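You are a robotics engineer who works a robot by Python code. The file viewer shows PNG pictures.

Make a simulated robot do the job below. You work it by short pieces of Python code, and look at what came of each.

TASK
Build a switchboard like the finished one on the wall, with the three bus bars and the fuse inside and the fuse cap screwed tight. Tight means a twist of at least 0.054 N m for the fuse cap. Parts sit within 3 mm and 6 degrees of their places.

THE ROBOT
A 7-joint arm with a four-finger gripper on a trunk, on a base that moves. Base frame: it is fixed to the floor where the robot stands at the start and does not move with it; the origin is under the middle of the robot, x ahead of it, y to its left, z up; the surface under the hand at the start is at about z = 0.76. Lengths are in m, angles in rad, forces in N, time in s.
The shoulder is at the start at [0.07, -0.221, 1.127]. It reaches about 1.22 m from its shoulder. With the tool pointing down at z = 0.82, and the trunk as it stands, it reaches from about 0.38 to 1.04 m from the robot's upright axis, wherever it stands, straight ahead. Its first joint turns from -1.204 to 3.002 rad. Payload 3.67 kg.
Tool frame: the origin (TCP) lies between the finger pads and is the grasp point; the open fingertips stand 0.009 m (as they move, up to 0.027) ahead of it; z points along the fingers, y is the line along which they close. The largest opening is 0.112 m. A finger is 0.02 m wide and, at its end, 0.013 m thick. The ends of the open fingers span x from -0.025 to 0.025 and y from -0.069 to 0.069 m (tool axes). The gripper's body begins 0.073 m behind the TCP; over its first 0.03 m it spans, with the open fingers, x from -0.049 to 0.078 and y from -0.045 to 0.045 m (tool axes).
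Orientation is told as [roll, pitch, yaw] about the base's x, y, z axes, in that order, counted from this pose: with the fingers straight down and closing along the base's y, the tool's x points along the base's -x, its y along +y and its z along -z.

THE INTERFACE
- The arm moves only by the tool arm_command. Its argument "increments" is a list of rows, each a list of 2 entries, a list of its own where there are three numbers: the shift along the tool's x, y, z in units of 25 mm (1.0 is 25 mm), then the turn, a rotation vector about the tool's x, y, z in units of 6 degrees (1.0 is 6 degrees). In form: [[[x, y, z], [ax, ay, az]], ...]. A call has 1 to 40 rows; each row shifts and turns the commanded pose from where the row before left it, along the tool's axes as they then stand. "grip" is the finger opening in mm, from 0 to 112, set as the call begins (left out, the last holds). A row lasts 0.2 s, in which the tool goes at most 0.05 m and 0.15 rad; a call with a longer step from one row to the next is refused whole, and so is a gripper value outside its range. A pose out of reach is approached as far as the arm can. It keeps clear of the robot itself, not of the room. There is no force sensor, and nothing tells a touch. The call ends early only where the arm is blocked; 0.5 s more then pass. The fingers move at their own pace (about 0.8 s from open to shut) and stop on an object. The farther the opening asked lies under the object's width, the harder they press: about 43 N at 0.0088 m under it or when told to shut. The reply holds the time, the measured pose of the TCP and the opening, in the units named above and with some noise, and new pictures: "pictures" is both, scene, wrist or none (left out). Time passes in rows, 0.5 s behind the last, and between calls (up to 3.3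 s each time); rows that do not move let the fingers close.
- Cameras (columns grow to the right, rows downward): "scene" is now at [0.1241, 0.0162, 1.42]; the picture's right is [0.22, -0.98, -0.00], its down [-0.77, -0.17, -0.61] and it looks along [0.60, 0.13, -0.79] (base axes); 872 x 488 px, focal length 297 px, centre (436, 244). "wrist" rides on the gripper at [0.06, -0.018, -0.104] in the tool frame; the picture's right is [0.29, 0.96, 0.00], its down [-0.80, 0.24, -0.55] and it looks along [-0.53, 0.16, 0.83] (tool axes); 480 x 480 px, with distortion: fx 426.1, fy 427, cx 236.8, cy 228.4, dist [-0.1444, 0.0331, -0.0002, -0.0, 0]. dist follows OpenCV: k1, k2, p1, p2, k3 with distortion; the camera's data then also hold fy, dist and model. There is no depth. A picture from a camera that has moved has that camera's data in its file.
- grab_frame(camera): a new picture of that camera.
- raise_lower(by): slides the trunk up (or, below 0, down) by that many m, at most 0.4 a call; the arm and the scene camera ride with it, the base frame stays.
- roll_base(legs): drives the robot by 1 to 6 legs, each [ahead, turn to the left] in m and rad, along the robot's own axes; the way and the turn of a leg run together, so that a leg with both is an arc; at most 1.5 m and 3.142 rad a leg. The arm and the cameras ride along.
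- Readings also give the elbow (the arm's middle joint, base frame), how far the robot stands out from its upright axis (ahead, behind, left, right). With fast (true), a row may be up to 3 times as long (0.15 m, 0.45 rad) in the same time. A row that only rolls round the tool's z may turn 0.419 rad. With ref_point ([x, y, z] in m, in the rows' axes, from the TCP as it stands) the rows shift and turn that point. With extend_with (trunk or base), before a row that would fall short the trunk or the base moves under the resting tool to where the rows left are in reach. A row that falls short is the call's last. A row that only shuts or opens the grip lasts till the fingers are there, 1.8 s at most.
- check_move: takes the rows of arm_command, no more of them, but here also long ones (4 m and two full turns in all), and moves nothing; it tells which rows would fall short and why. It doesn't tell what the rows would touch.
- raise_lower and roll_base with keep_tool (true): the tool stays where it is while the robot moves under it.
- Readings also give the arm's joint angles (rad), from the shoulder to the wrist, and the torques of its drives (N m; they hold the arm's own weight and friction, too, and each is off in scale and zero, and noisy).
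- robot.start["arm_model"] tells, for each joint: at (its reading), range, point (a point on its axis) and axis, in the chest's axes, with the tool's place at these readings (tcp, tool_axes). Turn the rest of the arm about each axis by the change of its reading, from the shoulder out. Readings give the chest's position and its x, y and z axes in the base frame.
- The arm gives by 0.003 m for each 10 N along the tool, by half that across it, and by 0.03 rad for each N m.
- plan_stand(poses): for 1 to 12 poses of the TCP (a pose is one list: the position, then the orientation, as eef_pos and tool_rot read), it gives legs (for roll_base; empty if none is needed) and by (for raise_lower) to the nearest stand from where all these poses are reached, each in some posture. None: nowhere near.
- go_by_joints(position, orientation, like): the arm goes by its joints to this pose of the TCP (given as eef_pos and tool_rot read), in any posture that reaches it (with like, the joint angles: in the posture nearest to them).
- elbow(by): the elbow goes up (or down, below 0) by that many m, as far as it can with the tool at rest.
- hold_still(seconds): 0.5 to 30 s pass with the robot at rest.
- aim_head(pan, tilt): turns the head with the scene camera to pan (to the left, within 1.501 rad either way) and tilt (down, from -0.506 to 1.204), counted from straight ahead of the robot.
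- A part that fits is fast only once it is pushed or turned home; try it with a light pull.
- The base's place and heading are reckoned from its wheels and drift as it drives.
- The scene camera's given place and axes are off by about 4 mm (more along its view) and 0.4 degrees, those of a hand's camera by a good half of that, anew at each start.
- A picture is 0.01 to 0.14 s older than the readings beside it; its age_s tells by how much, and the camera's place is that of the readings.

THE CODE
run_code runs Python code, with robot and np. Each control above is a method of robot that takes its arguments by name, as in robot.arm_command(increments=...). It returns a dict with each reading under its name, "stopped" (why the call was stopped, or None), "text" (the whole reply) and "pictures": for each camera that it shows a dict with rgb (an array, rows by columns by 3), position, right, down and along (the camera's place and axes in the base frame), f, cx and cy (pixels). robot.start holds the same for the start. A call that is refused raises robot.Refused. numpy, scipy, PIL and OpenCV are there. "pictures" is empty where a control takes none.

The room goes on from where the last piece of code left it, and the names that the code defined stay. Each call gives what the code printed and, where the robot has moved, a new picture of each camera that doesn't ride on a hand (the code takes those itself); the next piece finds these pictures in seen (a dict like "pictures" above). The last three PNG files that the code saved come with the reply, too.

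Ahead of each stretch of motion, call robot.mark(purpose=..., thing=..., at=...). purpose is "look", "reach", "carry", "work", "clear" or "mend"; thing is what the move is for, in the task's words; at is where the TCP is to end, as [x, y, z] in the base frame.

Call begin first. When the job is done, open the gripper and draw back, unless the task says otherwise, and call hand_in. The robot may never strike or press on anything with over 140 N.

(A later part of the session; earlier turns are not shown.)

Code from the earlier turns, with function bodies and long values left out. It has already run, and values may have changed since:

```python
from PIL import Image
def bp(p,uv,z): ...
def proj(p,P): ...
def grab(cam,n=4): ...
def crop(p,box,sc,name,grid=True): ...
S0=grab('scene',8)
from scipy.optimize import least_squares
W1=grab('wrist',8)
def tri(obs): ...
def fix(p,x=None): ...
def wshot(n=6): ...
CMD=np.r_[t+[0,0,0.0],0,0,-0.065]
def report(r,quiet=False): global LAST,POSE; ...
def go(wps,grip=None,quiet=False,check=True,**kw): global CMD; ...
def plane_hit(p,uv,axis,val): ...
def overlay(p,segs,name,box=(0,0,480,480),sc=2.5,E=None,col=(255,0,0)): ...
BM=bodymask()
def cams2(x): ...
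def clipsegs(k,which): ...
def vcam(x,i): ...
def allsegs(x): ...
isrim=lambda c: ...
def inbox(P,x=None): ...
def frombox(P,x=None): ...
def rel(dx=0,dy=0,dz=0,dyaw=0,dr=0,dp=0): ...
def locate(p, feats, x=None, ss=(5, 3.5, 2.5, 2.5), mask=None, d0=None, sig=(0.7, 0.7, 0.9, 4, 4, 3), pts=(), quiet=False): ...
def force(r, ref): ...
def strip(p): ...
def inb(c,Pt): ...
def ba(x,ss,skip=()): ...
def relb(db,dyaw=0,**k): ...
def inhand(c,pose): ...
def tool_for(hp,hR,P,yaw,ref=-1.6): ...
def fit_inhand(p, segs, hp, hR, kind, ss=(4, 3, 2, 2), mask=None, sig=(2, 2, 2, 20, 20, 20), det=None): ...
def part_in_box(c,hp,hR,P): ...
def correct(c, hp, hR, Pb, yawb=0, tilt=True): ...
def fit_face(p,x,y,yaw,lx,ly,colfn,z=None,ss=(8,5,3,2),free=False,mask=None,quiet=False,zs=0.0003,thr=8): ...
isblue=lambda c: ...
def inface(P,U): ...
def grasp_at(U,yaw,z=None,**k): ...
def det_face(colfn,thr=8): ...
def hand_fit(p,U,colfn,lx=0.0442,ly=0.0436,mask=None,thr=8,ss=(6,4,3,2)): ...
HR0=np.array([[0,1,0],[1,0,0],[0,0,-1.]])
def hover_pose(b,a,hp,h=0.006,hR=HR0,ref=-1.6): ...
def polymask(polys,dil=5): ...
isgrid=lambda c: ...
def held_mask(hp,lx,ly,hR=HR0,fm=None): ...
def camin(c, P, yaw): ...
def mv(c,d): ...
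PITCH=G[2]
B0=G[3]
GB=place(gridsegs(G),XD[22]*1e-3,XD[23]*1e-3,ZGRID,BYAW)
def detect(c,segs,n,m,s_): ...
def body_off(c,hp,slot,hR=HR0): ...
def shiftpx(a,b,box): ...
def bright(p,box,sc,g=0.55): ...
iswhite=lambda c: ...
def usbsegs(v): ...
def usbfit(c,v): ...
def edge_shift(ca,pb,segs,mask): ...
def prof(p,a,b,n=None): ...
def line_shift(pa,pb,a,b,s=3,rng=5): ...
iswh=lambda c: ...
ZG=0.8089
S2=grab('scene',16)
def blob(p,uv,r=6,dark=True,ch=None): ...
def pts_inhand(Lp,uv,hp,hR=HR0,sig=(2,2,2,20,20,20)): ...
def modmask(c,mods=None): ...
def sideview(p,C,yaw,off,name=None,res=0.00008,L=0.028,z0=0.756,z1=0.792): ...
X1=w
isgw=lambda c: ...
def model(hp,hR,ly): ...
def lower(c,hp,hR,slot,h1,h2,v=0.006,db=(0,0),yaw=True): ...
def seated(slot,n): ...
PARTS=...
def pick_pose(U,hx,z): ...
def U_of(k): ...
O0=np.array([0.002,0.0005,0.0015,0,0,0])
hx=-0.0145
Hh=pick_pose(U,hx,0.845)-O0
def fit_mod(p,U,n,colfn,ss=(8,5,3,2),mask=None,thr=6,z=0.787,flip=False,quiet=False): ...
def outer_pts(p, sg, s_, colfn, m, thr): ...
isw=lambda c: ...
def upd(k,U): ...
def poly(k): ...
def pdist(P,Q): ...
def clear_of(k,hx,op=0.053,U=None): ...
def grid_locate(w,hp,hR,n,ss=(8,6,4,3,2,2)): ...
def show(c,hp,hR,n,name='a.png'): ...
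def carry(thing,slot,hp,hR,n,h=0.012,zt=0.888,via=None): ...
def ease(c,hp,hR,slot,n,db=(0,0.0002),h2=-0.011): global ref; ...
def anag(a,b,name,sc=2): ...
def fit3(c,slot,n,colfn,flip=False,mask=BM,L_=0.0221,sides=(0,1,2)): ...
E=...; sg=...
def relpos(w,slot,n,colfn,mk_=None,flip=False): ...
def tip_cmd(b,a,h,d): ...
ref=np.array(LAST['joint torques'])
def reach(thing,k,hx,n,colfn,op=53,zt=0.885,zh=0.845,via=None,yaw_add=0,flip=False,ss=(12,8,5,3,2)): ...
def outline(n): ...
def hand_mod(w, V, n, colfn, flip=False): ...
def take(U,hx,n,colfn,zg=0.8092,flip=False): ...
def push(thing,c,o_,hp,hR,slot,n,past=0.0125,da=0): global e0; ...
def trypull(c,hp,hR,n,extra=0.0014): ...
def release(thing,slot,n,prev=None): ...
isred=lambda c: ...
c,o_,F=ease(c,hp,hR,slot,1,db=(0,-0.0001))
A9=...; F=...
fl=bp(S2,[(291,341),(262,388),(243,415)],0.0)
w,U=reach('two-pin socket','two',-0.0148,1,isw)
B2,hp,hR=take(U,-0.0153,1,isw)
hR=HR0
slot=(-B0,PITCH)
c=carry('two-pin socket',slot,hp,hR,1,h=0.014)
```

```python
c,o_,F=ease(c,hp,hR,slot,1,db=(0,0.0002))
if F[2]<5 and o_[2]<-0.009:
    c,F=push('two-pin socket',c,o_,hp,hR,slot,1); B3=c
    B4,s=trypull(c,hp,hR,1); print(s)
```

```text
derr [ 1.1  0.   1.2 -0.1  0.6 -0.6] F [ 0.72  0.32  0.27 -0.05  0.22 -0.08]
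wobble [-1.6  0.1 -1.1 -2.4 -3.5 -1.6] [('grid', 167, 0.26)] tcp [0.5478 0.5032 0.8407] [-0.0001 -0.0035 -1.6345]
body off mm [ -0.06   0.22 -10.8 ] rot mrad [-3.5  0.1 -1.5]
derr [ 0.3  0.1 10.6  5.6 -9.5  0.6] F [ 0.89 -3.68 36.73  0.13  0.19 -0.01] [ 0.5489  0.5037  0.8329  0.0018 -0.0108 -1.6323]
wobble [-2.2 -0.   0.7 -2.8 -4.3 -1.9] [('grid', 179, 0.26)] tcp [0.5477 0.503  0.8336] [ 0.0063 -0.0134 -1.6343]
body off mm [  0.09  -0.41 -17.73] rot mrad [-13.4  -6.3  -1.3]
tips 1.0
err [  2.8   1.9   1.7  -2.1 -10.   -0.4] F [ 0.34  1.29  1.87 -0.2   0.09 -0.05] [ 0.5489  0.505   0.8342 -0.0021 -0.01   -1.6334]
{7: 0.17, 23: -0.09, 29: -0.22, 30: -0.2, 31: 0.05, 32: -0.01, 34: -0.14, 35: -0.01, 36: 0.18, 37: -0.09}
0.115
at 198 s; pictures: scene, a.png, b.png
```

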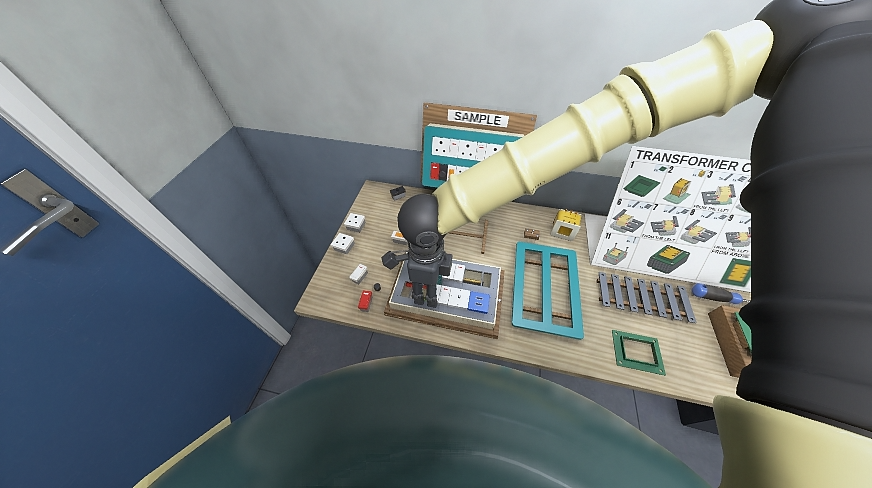

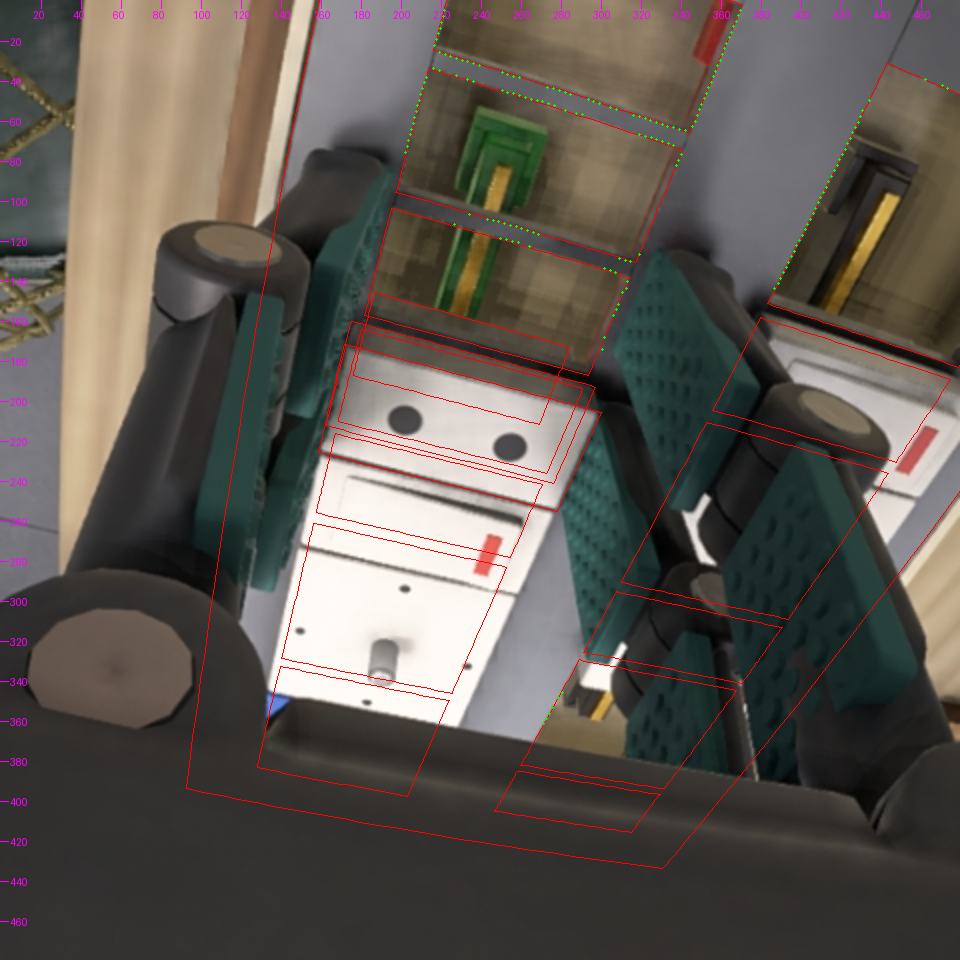

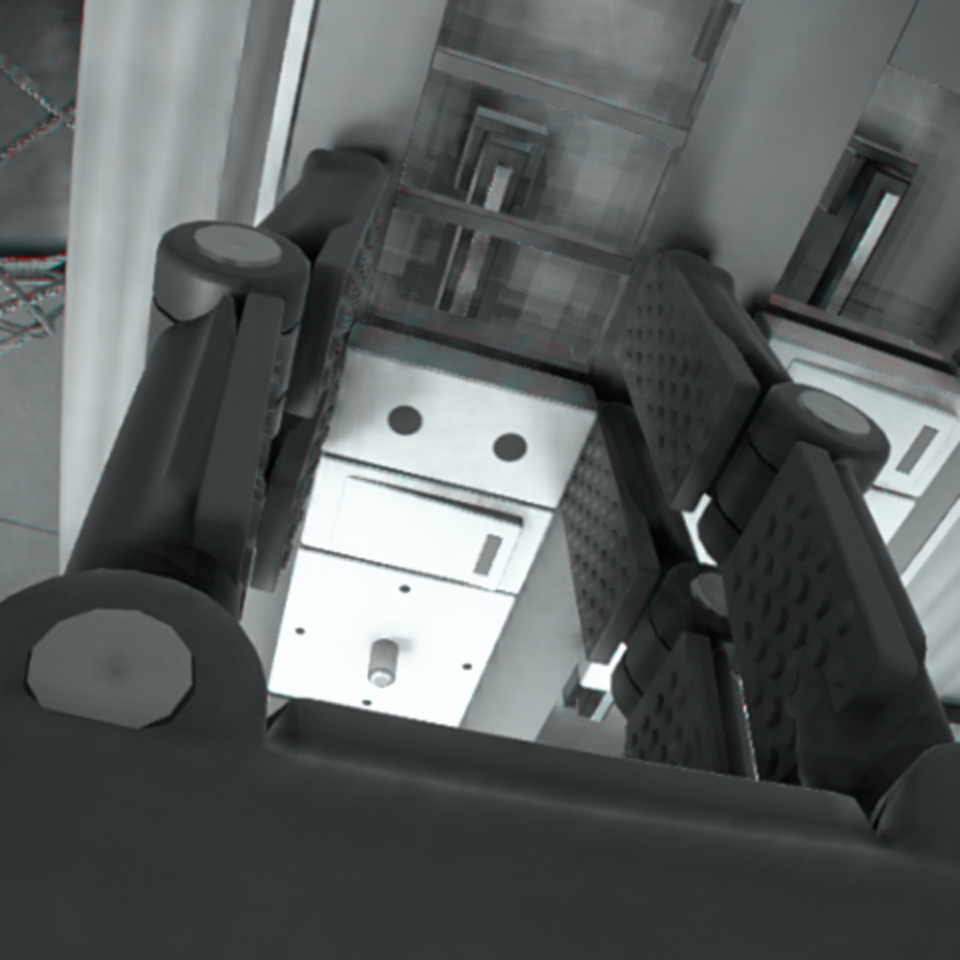

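```python
def trypull(c,hp,hR,n,dz=0.0137):
    r=go(rel(dz=dz),v=0.009,quiet=True); print('err',((POSE-CMD)*1e3).round(1),'F',force(r,ref),POSE)
    w=wshot(6); m=held_mask(hp,0.045,n*PITCH,hR=hR)|modmask(c); s=edge_shift(c,w,GB,m); print(s); anag(c,w,'b.png',2); return w,np.median(np.abs(list(s.values())))
B5=release('two-pin socket',slot,1,B4)
w,U=reach('lamp','lamp',-0.015,1,isw); B6=w
```

```text
hand sprang by [ 0.39 -0.28  0.34] reading -0.1
err [ 0.8 -0.2  1.5 -3.4 -1.6  3. ] [1.792, 0.07, 1.229, 1.77, 1.731, 1.216, -1.487]
mod [ 720.4  612.9 1468.3] [38 16 17] [0.04, -0.5, -0.64]
clearances {}
at 202 s; pictures: scene, a.png
```

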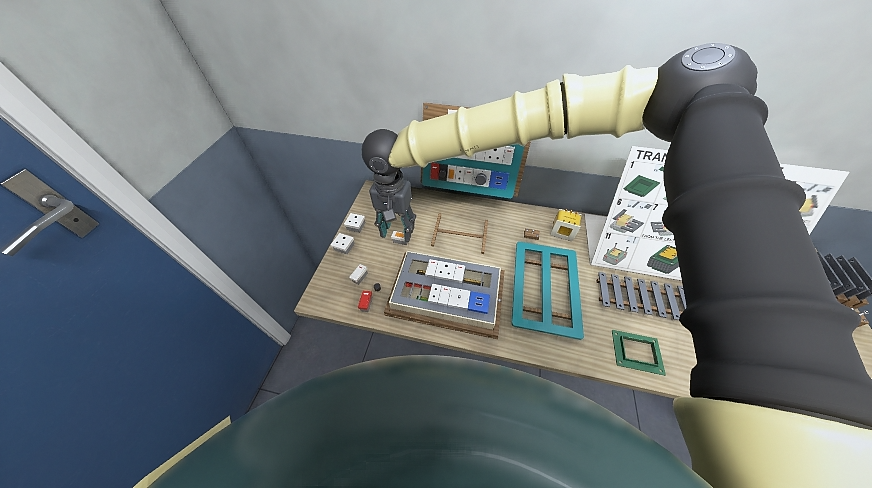

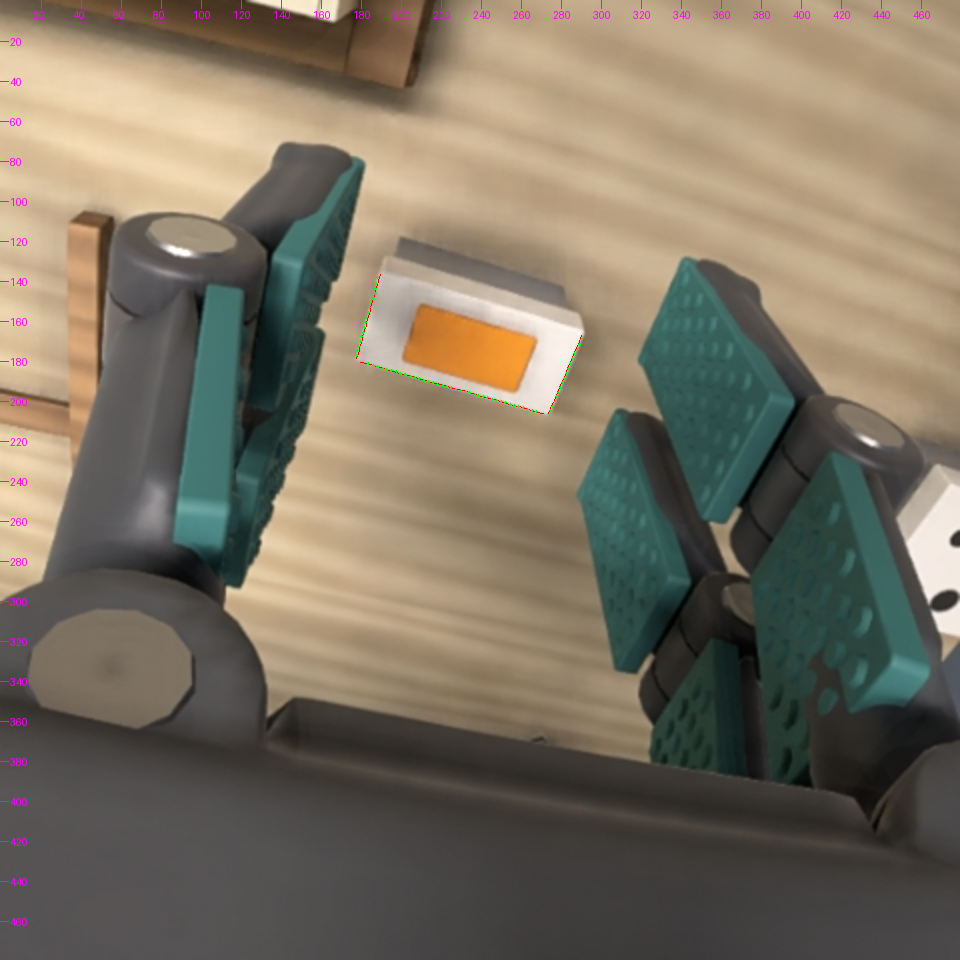

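```python
B7,hp,hR=take(U,-0.0155,1,isw,zg=0.8097); hR=HR0; PARTS.pop('lamp')
slot=(-B0,2*PITCH); c=carry('lamp',slot,hp,hR,1,h=0.012)
```

```text
mod [ 720.8  613.2 1471.9] [44 19 16] [0.01, -0.3, -0.4]
open 0.0442 pose [ 0.7045  0.6149  0.8103 -0.0023 -0.0033 -0.1056] hp [-15.93  -0.06  21.72] [ 0.41 -0.13 -0.59] rot [ 3.3 -2.3  6.6]
err [ 1.2  1.4  1.2 -1.2  0.6 -2.9] open 0.0442
wobble [-1.2 -1.7 -1.   1.1 -3.   1. ] [('grid', 229, 0.17)] tcp [0.5482 0.5262 0.8633] [ 0.0018  0.0019 -1.635 ]
body off mm [-0.98  0.09 10.76] rot mrad [ 1.9 -1.8 -2. ]
at 209 s; pictures: scene, b.png, a.png
```

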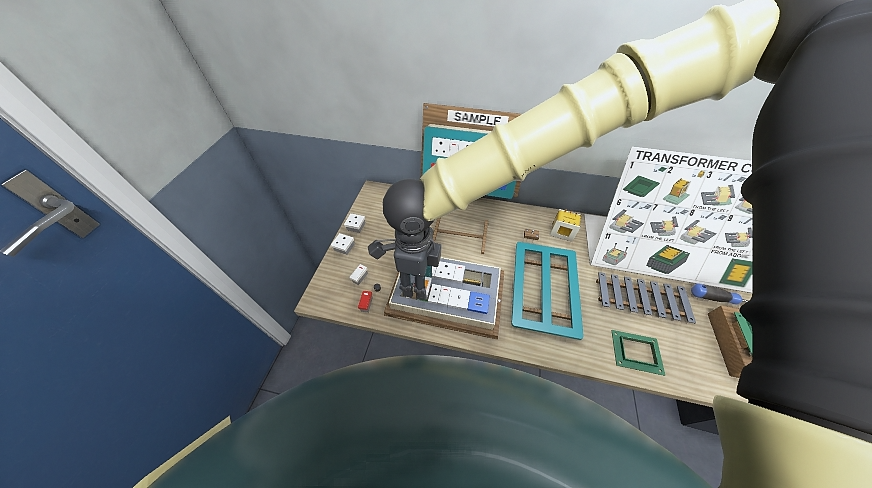

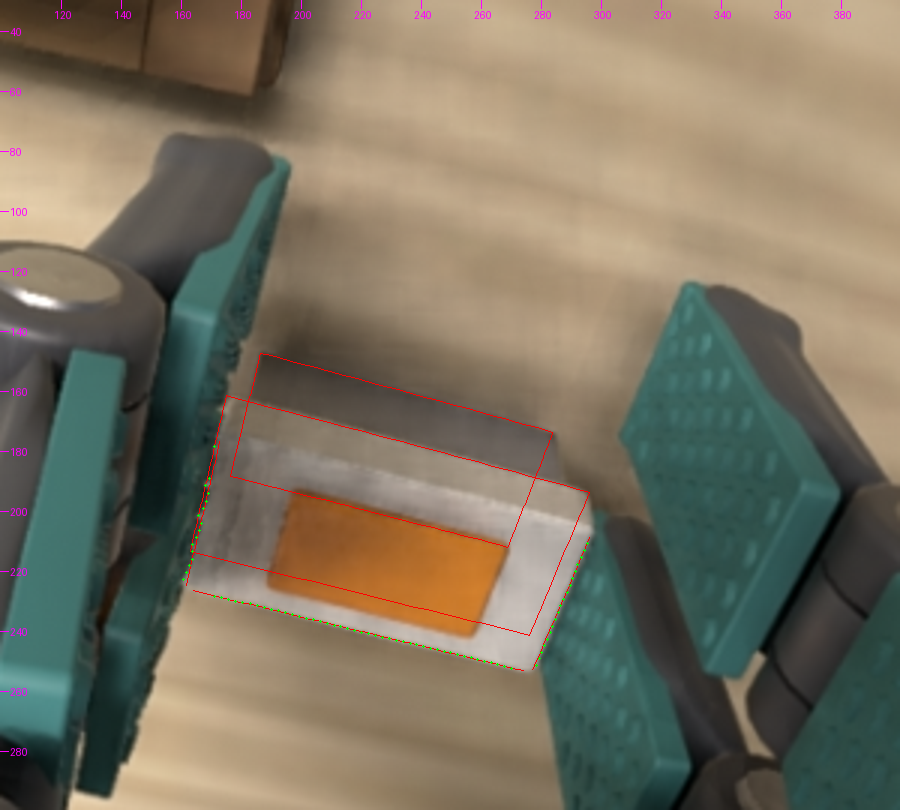

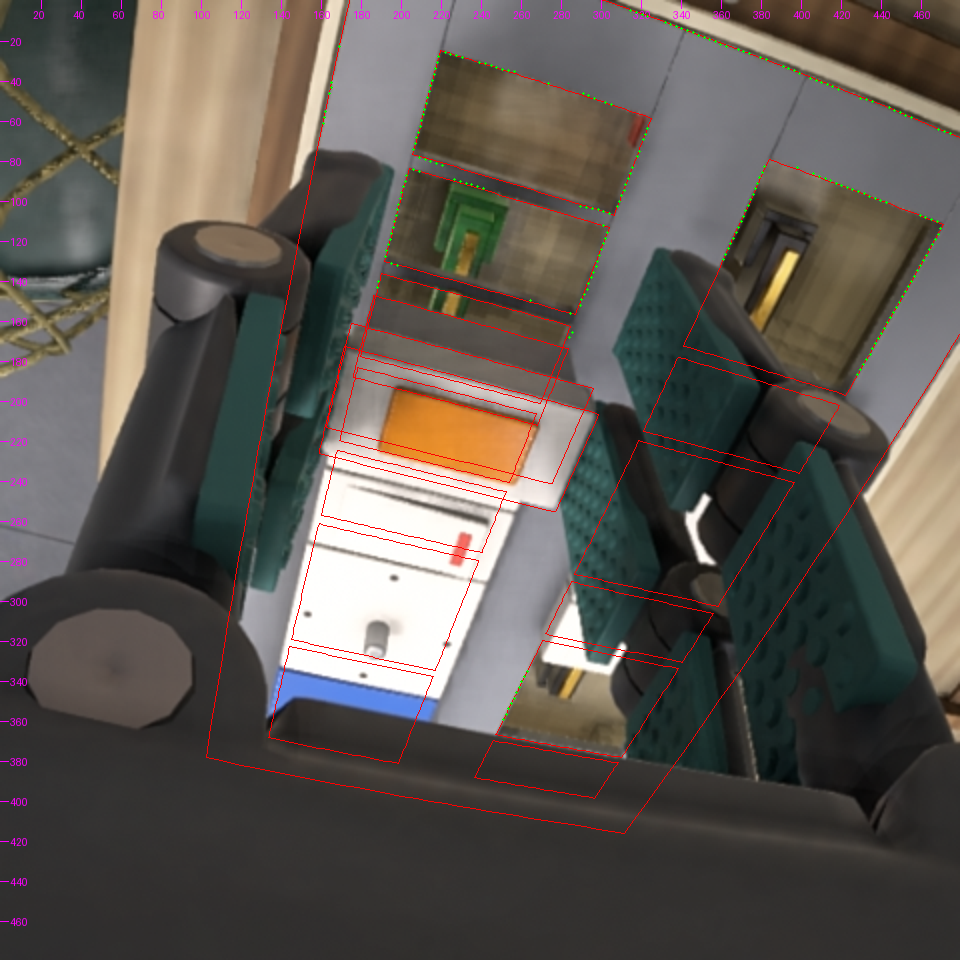

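```python
c,o_,F=ease(c,hp,hR,slot,1,db=(0,0.0001))
if F[2]<5 and o_[2]<-0.009:
    c,F=push('lamp',c,o_,hp,hR,slot,1); B8=c
    B9,s=trypull(c,hp,hR,1,dz=0.013); print(s)
```

```text
derr [ 1.1 -1.3 -0.2 -1.4  0.3  3.3] F [ 1.15  0.27 -0.89 -0.07  0.23 -0.  ]
wobble [-1.4 -0.9 -0.6 -0.6 -1.4  0. ] [('grid', 109, 0.16)] tcp [0.5498 0.5253 0.8418] [-0.0011  0.0004 -1.6327]
body off mm [  0.53  -0.8  -10.75] rot mrad [0.4 1.1 0.3]
derr [-1.4  0.3 11.6  0.7 -9.  -0.5] F [ 1.34 -5.15 35.99 -0.39  0.23  0.02] [ 0.5494  0.5266  0.8345 -0.0019 -0.0081 -1.6332]
wobble [-1.2 -1.1 -0.3  1.4 -5.7 -0.3] [('grid', 112, 0.14)] tcp [0.5494 0.5257 0.8342] [ 0.0037 -0.0063 -1.6336]
body off mm [  0.41  -0.71 -18.23] rot mrad [-6.3 -3.7 -0.6]
tips 1.58
err [ 0.8  0.3 -0.1 -3.  -7.5 -0.4] F [ 0.27  2.   -4.35 -0.4   0.15 -0.03] [ 0.5493  0.5265  0.8347 -0.003  -0.0075 -1.6334]
{4: -0.01, 5: 0.56, 7: -0.7, 28: 0.13, 31: -0.56}
0.56
at 211 s; pictures: scene, a.png, b.png
```

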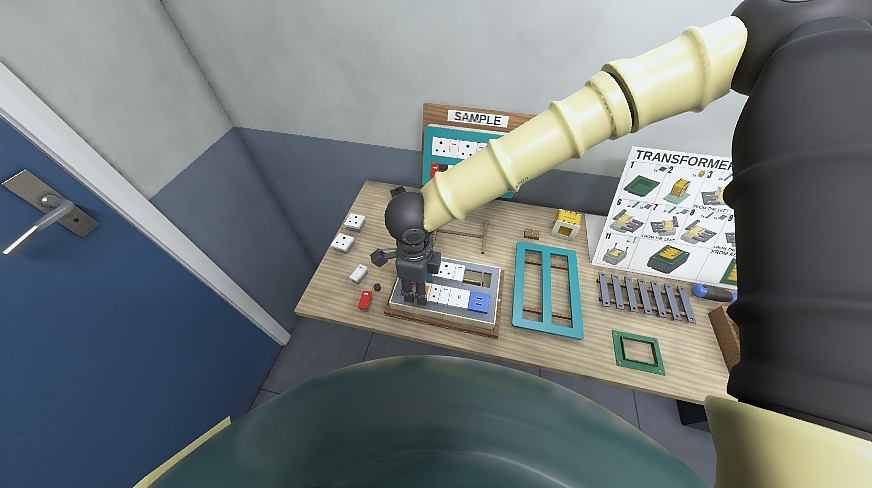

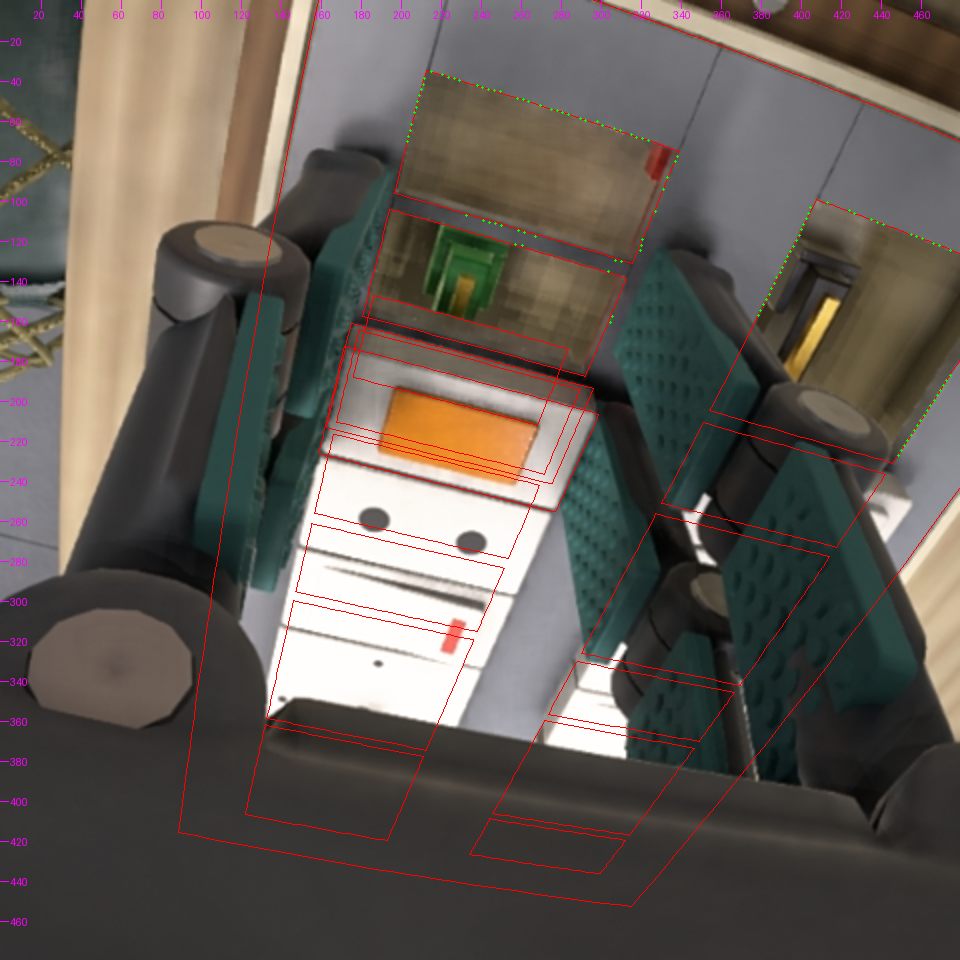

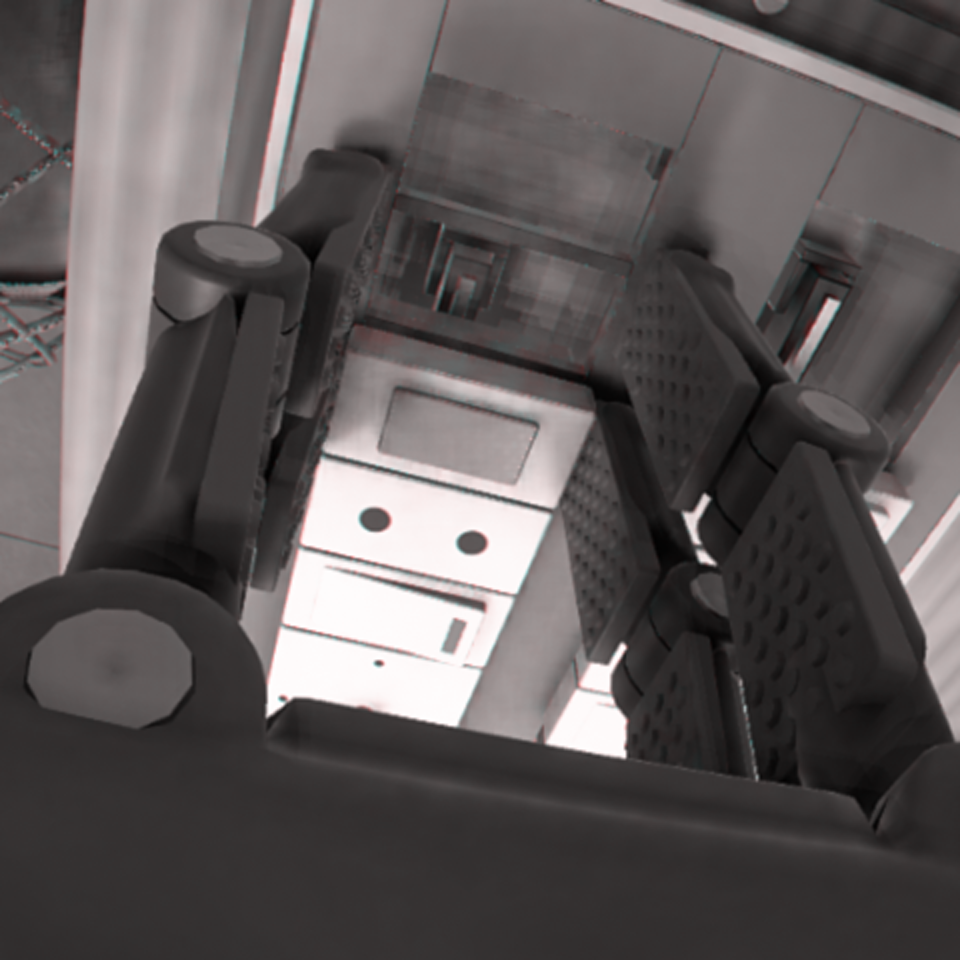

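```python
Image.fromarray(bright(X1,(340,0,480,140),7,0.5)).save('a.png')
W1f=fix(W1); Image.fromarray(bright(W1f,(90,260,330,390),5,0.55)).save('b.png')
Sg=grab('scene',16); crop(Sg,(360,190,460,310),9,'c.png')
for k in ['S0','S1','S2','S5','S9']: print(k,globals()[k]['position'])
```

```text
S0 [0.1241 0.0162 1.42  ]
S1 [0.2251 0.4296 1.42  ]
S2 [0.2236 0.4053 1.4248]
S5 [0.2252 0.4292 1.4202]
S9 [0.2252 0.4296 1.4193]
at 211 s; pictures: a.png, b.png, c.png
```

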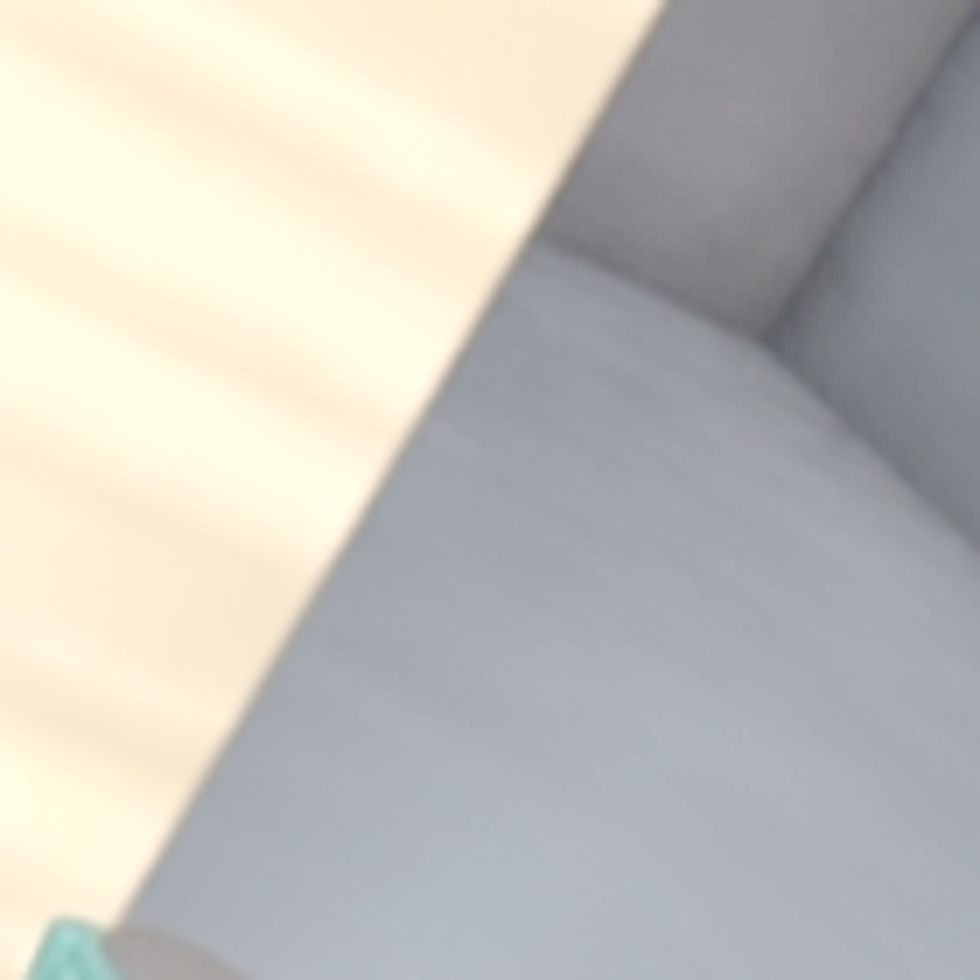

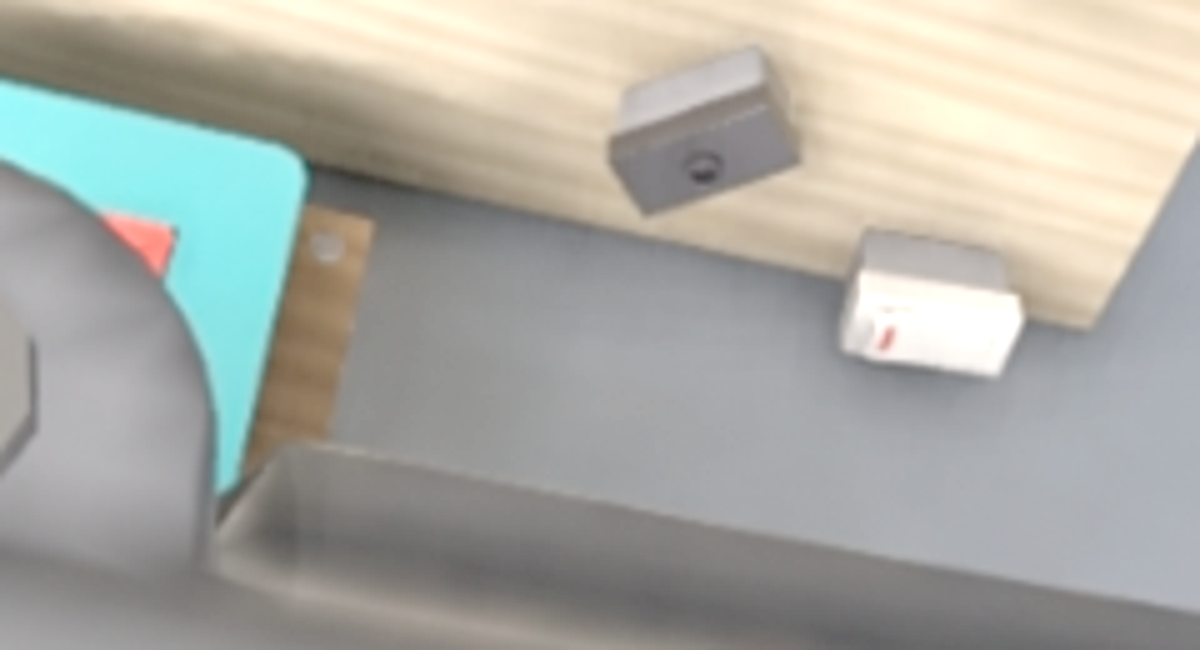

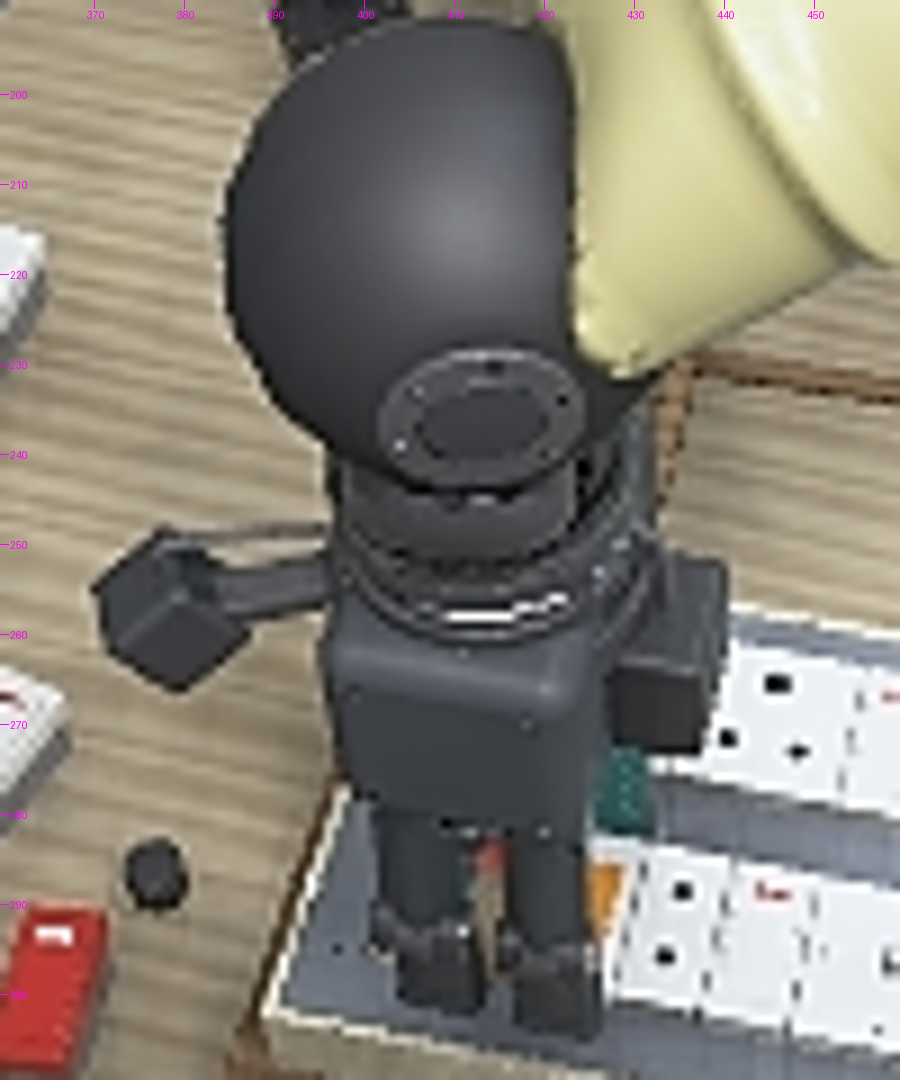

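```python
crop(S2,(405,95,540,205),7,'a.png')
uv=proj(S0,[0.9,0.44,0.95]); print(uv); crop(S0,(int(uv[0])-75,int(uv[1])-75,int(uv[0])+75,int(uv[1])+60),7,'b.png')
print(bp(X1,[(417,34),(449,49)],0.0))
```

```text
[354.304  115.9497]
[[0.9829 1.1211 0.    ]
 [0.9866 1.2065 0.    ]]
at 211 s; pictures: a.png, b.png
```

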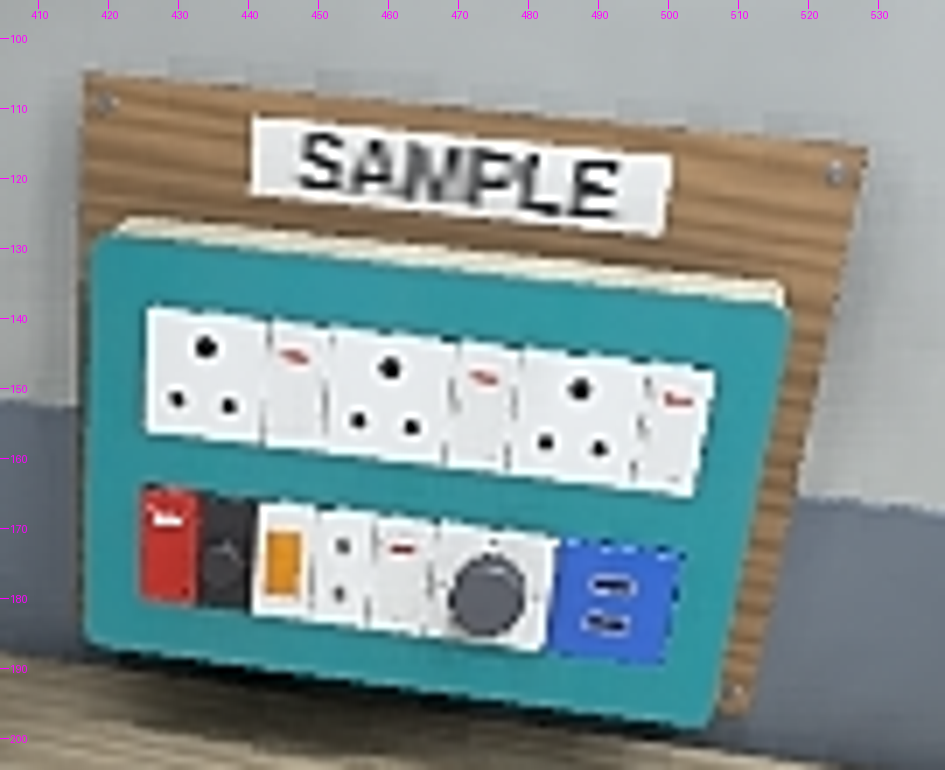

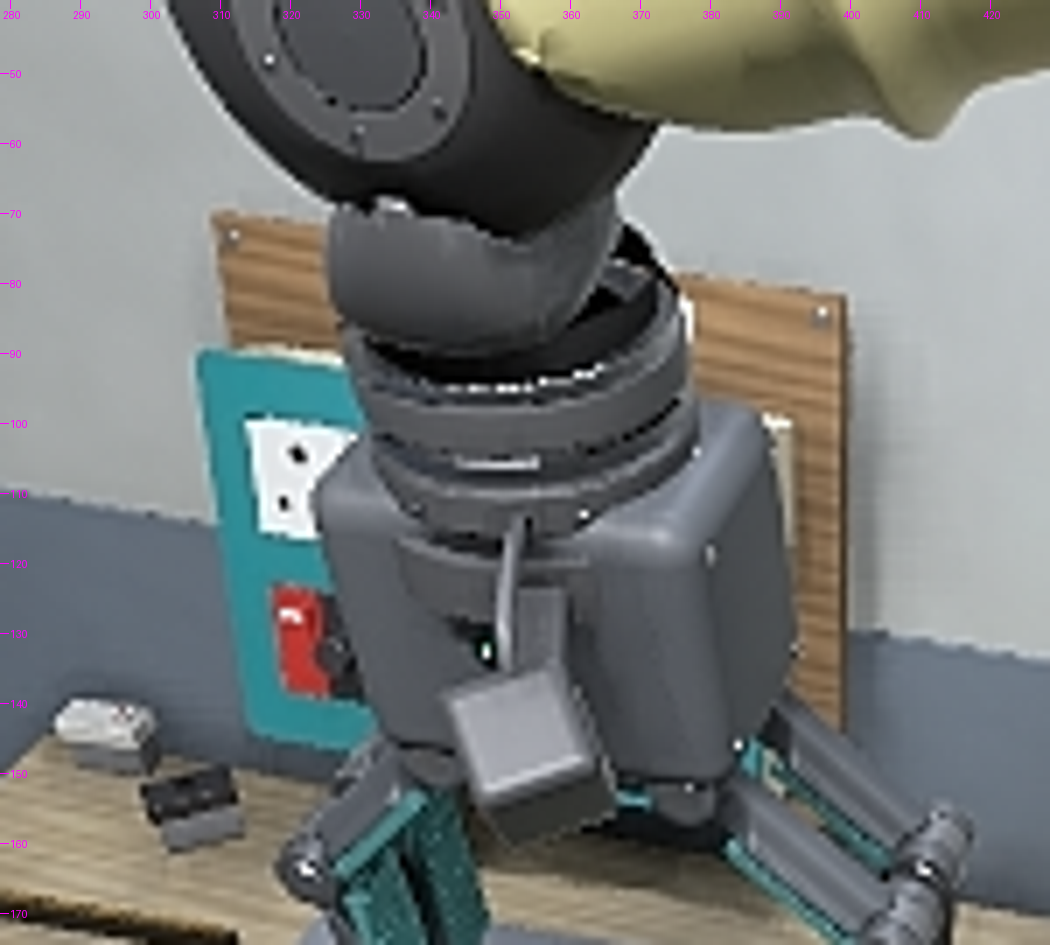

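```python
uvs=np.array([(425.3,138.2),(506.5,147.3),(424.2,180.2),(499.2,189.8)])
def mdl(v,L):  # L: (along left, up, out)
    t=np.array([-np.sin(-0.058),np.cos(-0.058),0]); n=np.array([-np.cos(-0.058),-np.sin(-0.058),0]); L=np.array(L)
    return v[:3]+L[:,:1]*t+L[:,1:2]*[0,0,1]+L[:,2:]*n
Lq=[[0.10125,0.0555,0],[-0.10125,0.0555,0],[0.10125,-0.0555,0],[-0.10125,-0.0555,0]]
o=least_squares(lambda v:(proj(S2,mdl(v,Lq))-uvs).ravel(),[0.88,0.43,0.92]); print(o.x,o.fun.round(1))
print('cover top-left',mdl(o.x,[[0.125,0.08,0]]), 'board top-left',plane_hit(S2,(416.3,104.8),0,0.945))
print(tri([(S2,(417.5,128)),(S0,(306.5,90))]), tri([(S2,(416.3,104.8)),(S0,(308.5,69.8))]))
```

```text
[0.8391 0.4411 0.9593] [-2.8  2.5  1.2  2.8  0.5 -3.   1.1 -2.9]
cover top-left [[0.8463 0.5659 1.0393]] board top-left [0.945  0.5748 1.0499]
(array([0.8863, 0.5623, 1.021 ]), [array([-0.1,  0.3]), array([ 0. , -0.3])]) (array([0.9428, 0.5744, 1.0506]), [array([-0. ,  0.1]), array([ 0. , -0.1])])
at 211 s; pictures: none, as the robot has not moved
```

```python
for a_,b_ in [((417.5,128),(306.5,90)),((416.3,186.5),(313.6,145)),((425.3,138.2),(313.3,99.3)),((425.3,156),(315.2,115.6)),((424.4,164),(317.2,123)),((424.2,180.2),(319.5,138.3))]:
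    print(tri([(S2,a_),(S0,b_)]))
```

```text
(array([0.8863, 0.5623, 1.021 ]), [array([-0.1,  0.3]), array([ 0. , -0.3])])
(array([0.8343, 0.5654, 0.8763]), [array([-0.1,  0.4]), array([ 0.1, -0.3])])
(array([0.8731, 0.5411, 1.003 ]), [array([-0.1,  0.3]), array([ 0. , -0.3])])
(array([0.8546, 0.5396, 0.9642]), [array([-0. ,  0.2]), array([ 0. , -0.2])])
(array([0.8568, 0.5434, 0.9384]), [array([ 0. , -0.1]), array([-0. ,  0.1])])
(array([0.8428, 0.5434, 0.8959]), [array([ 0. , -0.2]), array([-0. ,  0.2])])
at 211 s; pictures: none, as the robot has not moved
```

```python
print('sample corner by W1',plane_hit(W1f,(151.3,293),0,0.834),plane_hit(W1f,(133.5,357),0,0.868))
assert plane_hit(W1f,(151.3,293),0,0.834)[1]<0.5685
B10=release('lamp',slot,1,B9)
PARTS['hold']=[0.8966,0.6612,128.3,1]
U=U_of('hold'); hx=-0.015
robot.mark(purpose='reach',thing='fuse holder',at=list(pick_pose(U,hx,ZG)[:3]))
Hh=pick_pose(U,hx,0.85)-O0+[-0.002,0.004,0,0,0,0]; print(Hh)
r=go([rel(dz=0.055),[0.74,0.675,0.895,0,0,-0.15],np.r_[Hh[0]-0.02,Hh[1]+0.015,0.88,0,0,Hh[5]],Hh],blend=[0.04,0.08,0.02],grip=53,w=0.148,vend=(0.02,0.015))
w=wshot(8); C1=w
isdk=lambda c:c.max()<110 and c.max()-c.min()<16
U,sg,E=fit_mod(w,U,1,isdk,ss=(10,6,4,3,2),mask=BM); overlay(w,sg,'a.png',E=E,sc=2)
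```

```text
sample corner by W1 [0.834  0.5699 0.8766] [0.868  0.5654 0.9288]
Traceback (most recent call last):
  File "code150", line 2, in <module>
    assert plane_hit(W1f,(151.3,293),0,0.834)[1]<0.5685
           ^^^^^^^^^^^^^^^^^^^^^^^^^^^^^^^^^^^^^^^^^^^^
AssertionError
at 211 s; pictures: none, as the robot has not moved
```

```python
B10=release('lamp',slot,1,B9)
PARTS['hold']=[0.8966,0.6612,128.3,1]
U=U_of('hold'); hx=-0.015
robot.mark(purpose='reach',thing='fuse holder',at=list(pick_pose(U,hx,ZG)[:3]))
Hh=pick_pose(U,hx,0.852)-O0+[-0.002,0.004,0,0,0,0]; print(Hh)
r=go([rel(dz=0.055),[0.74,0.675,0.895,0,0,-0.15],np.r_[Hh[0]-0.02,Hh[1]+0.015,0.88,0,0,Hh[5]],Hh],blend=[0.04,0.08,0.02],grip=53,w=0.148,vend=(0.02,0.015))
w=wshot(8); C1=w
isdk=lambda c:c.max()<110 and c.max()-c.min()<16
U,sg,E=fit_mod(w,U,1,isdk,ss=(10,6,4,3,2),mask=BM); overlay(w,sg,'a.png',E=E,sc=2)
Sg=grab('scene',16); crop(Sg,(365,100,465,215),9,'c.png')
```

```text
hand sprang by [ 0.27 -0.31  1.  ] reading 1.6
[0.8808 0.6554 0.8505 0.     0.     0.6685]
t 217.1 stop None pose [ 0.8827  0.6544  0.8505  0.0019 -0.0002  0.668 ] err mm/mrad [ 1.9 -1.   0.   1.9 -0.2 -0.5] open 0.0523 
   q [1.669, -0.063, 1.314, 1.223, 1.756, 1.358, -2.62] tq [51.07, 3.29, 11.95, -3.62, -0.15, 0.0, 0.43] elb [0.6741, 0.2284, 1.1722] chest z 1.1269
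mod [ 897.3  660.8 2229.8] [17 16 17] [0.0, -0.5, -0.43]
at 217 s; pictures: scene, a.png, c.png
```

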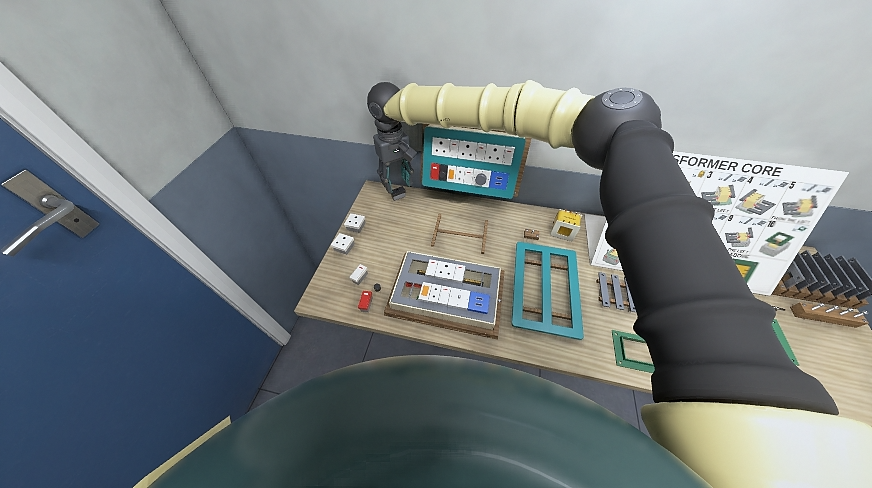

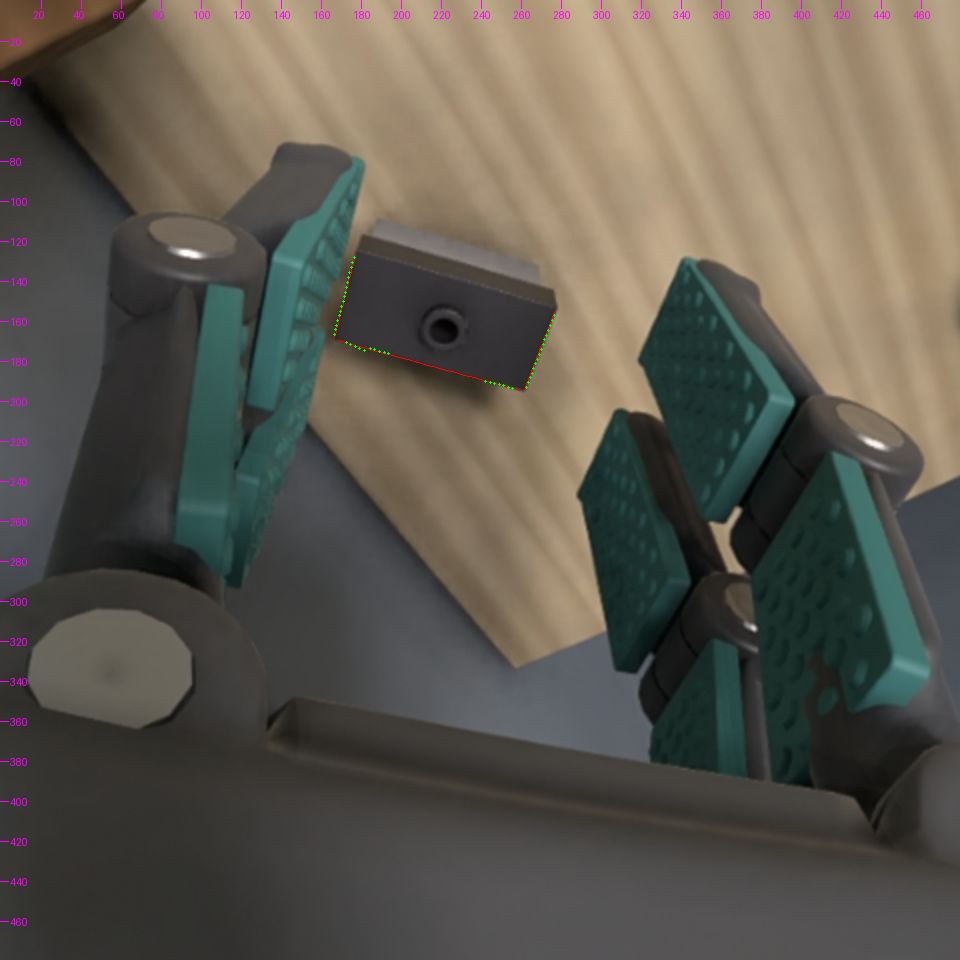

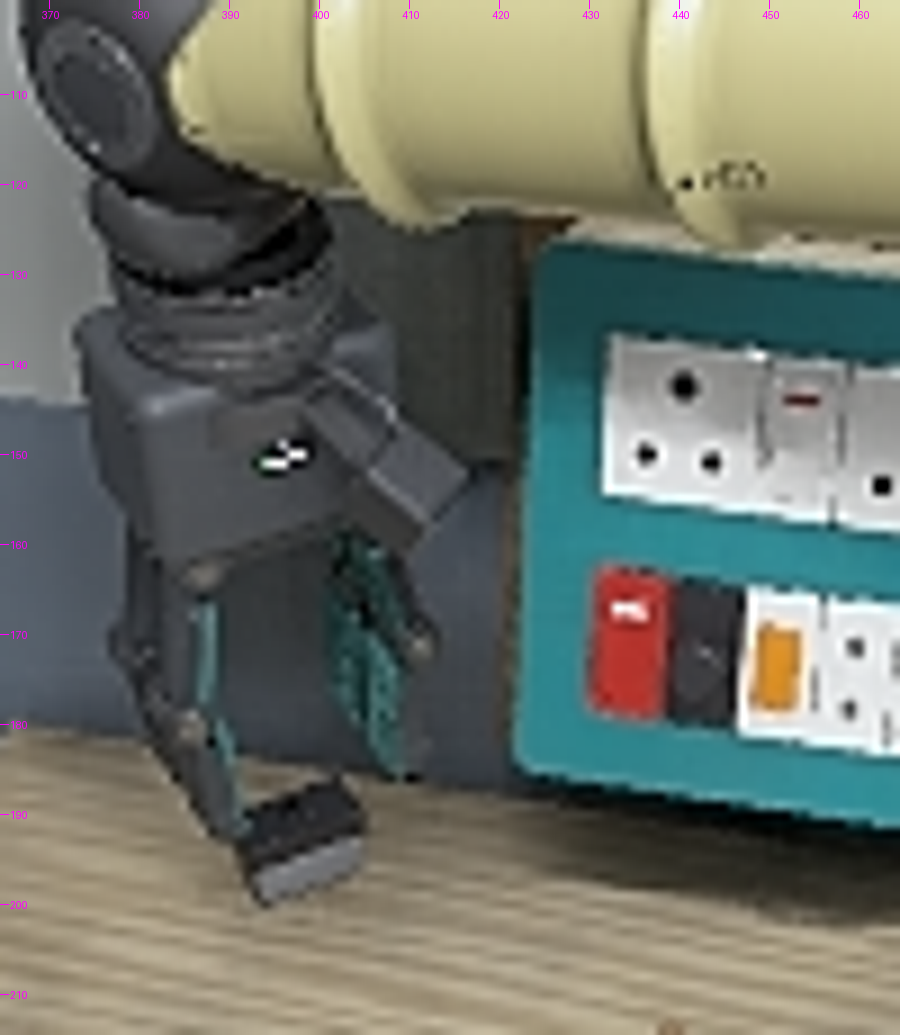

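```python
ref=np.array(LAST['joint torques'])
C2,hp,hR=take(U,-0.0153,1,isdk,zg=0.8097); print(force(LAST,ref)); hR=HR0; PARTS.pop('hold')
crop(C2,(190,180,270,250),12,'c.png')
```

```text
mod [ 896.9  662.4 2232.6] [45  1 19] [0.02, -0.38, 0.03]
open 0.0443 pose [0.8844 0.6528 0.8094 0.0031 0.0002 0.6599] hp [-15.73  -0.25  21.36] [ 0.06 -0.02 -0.09] rot [-0.2  3.1  1.9]
[ 0.25 -0.49  0.77  0.19 -0.14 -0.04]
at 219 s; pictures: scene, b.png, c.png
```

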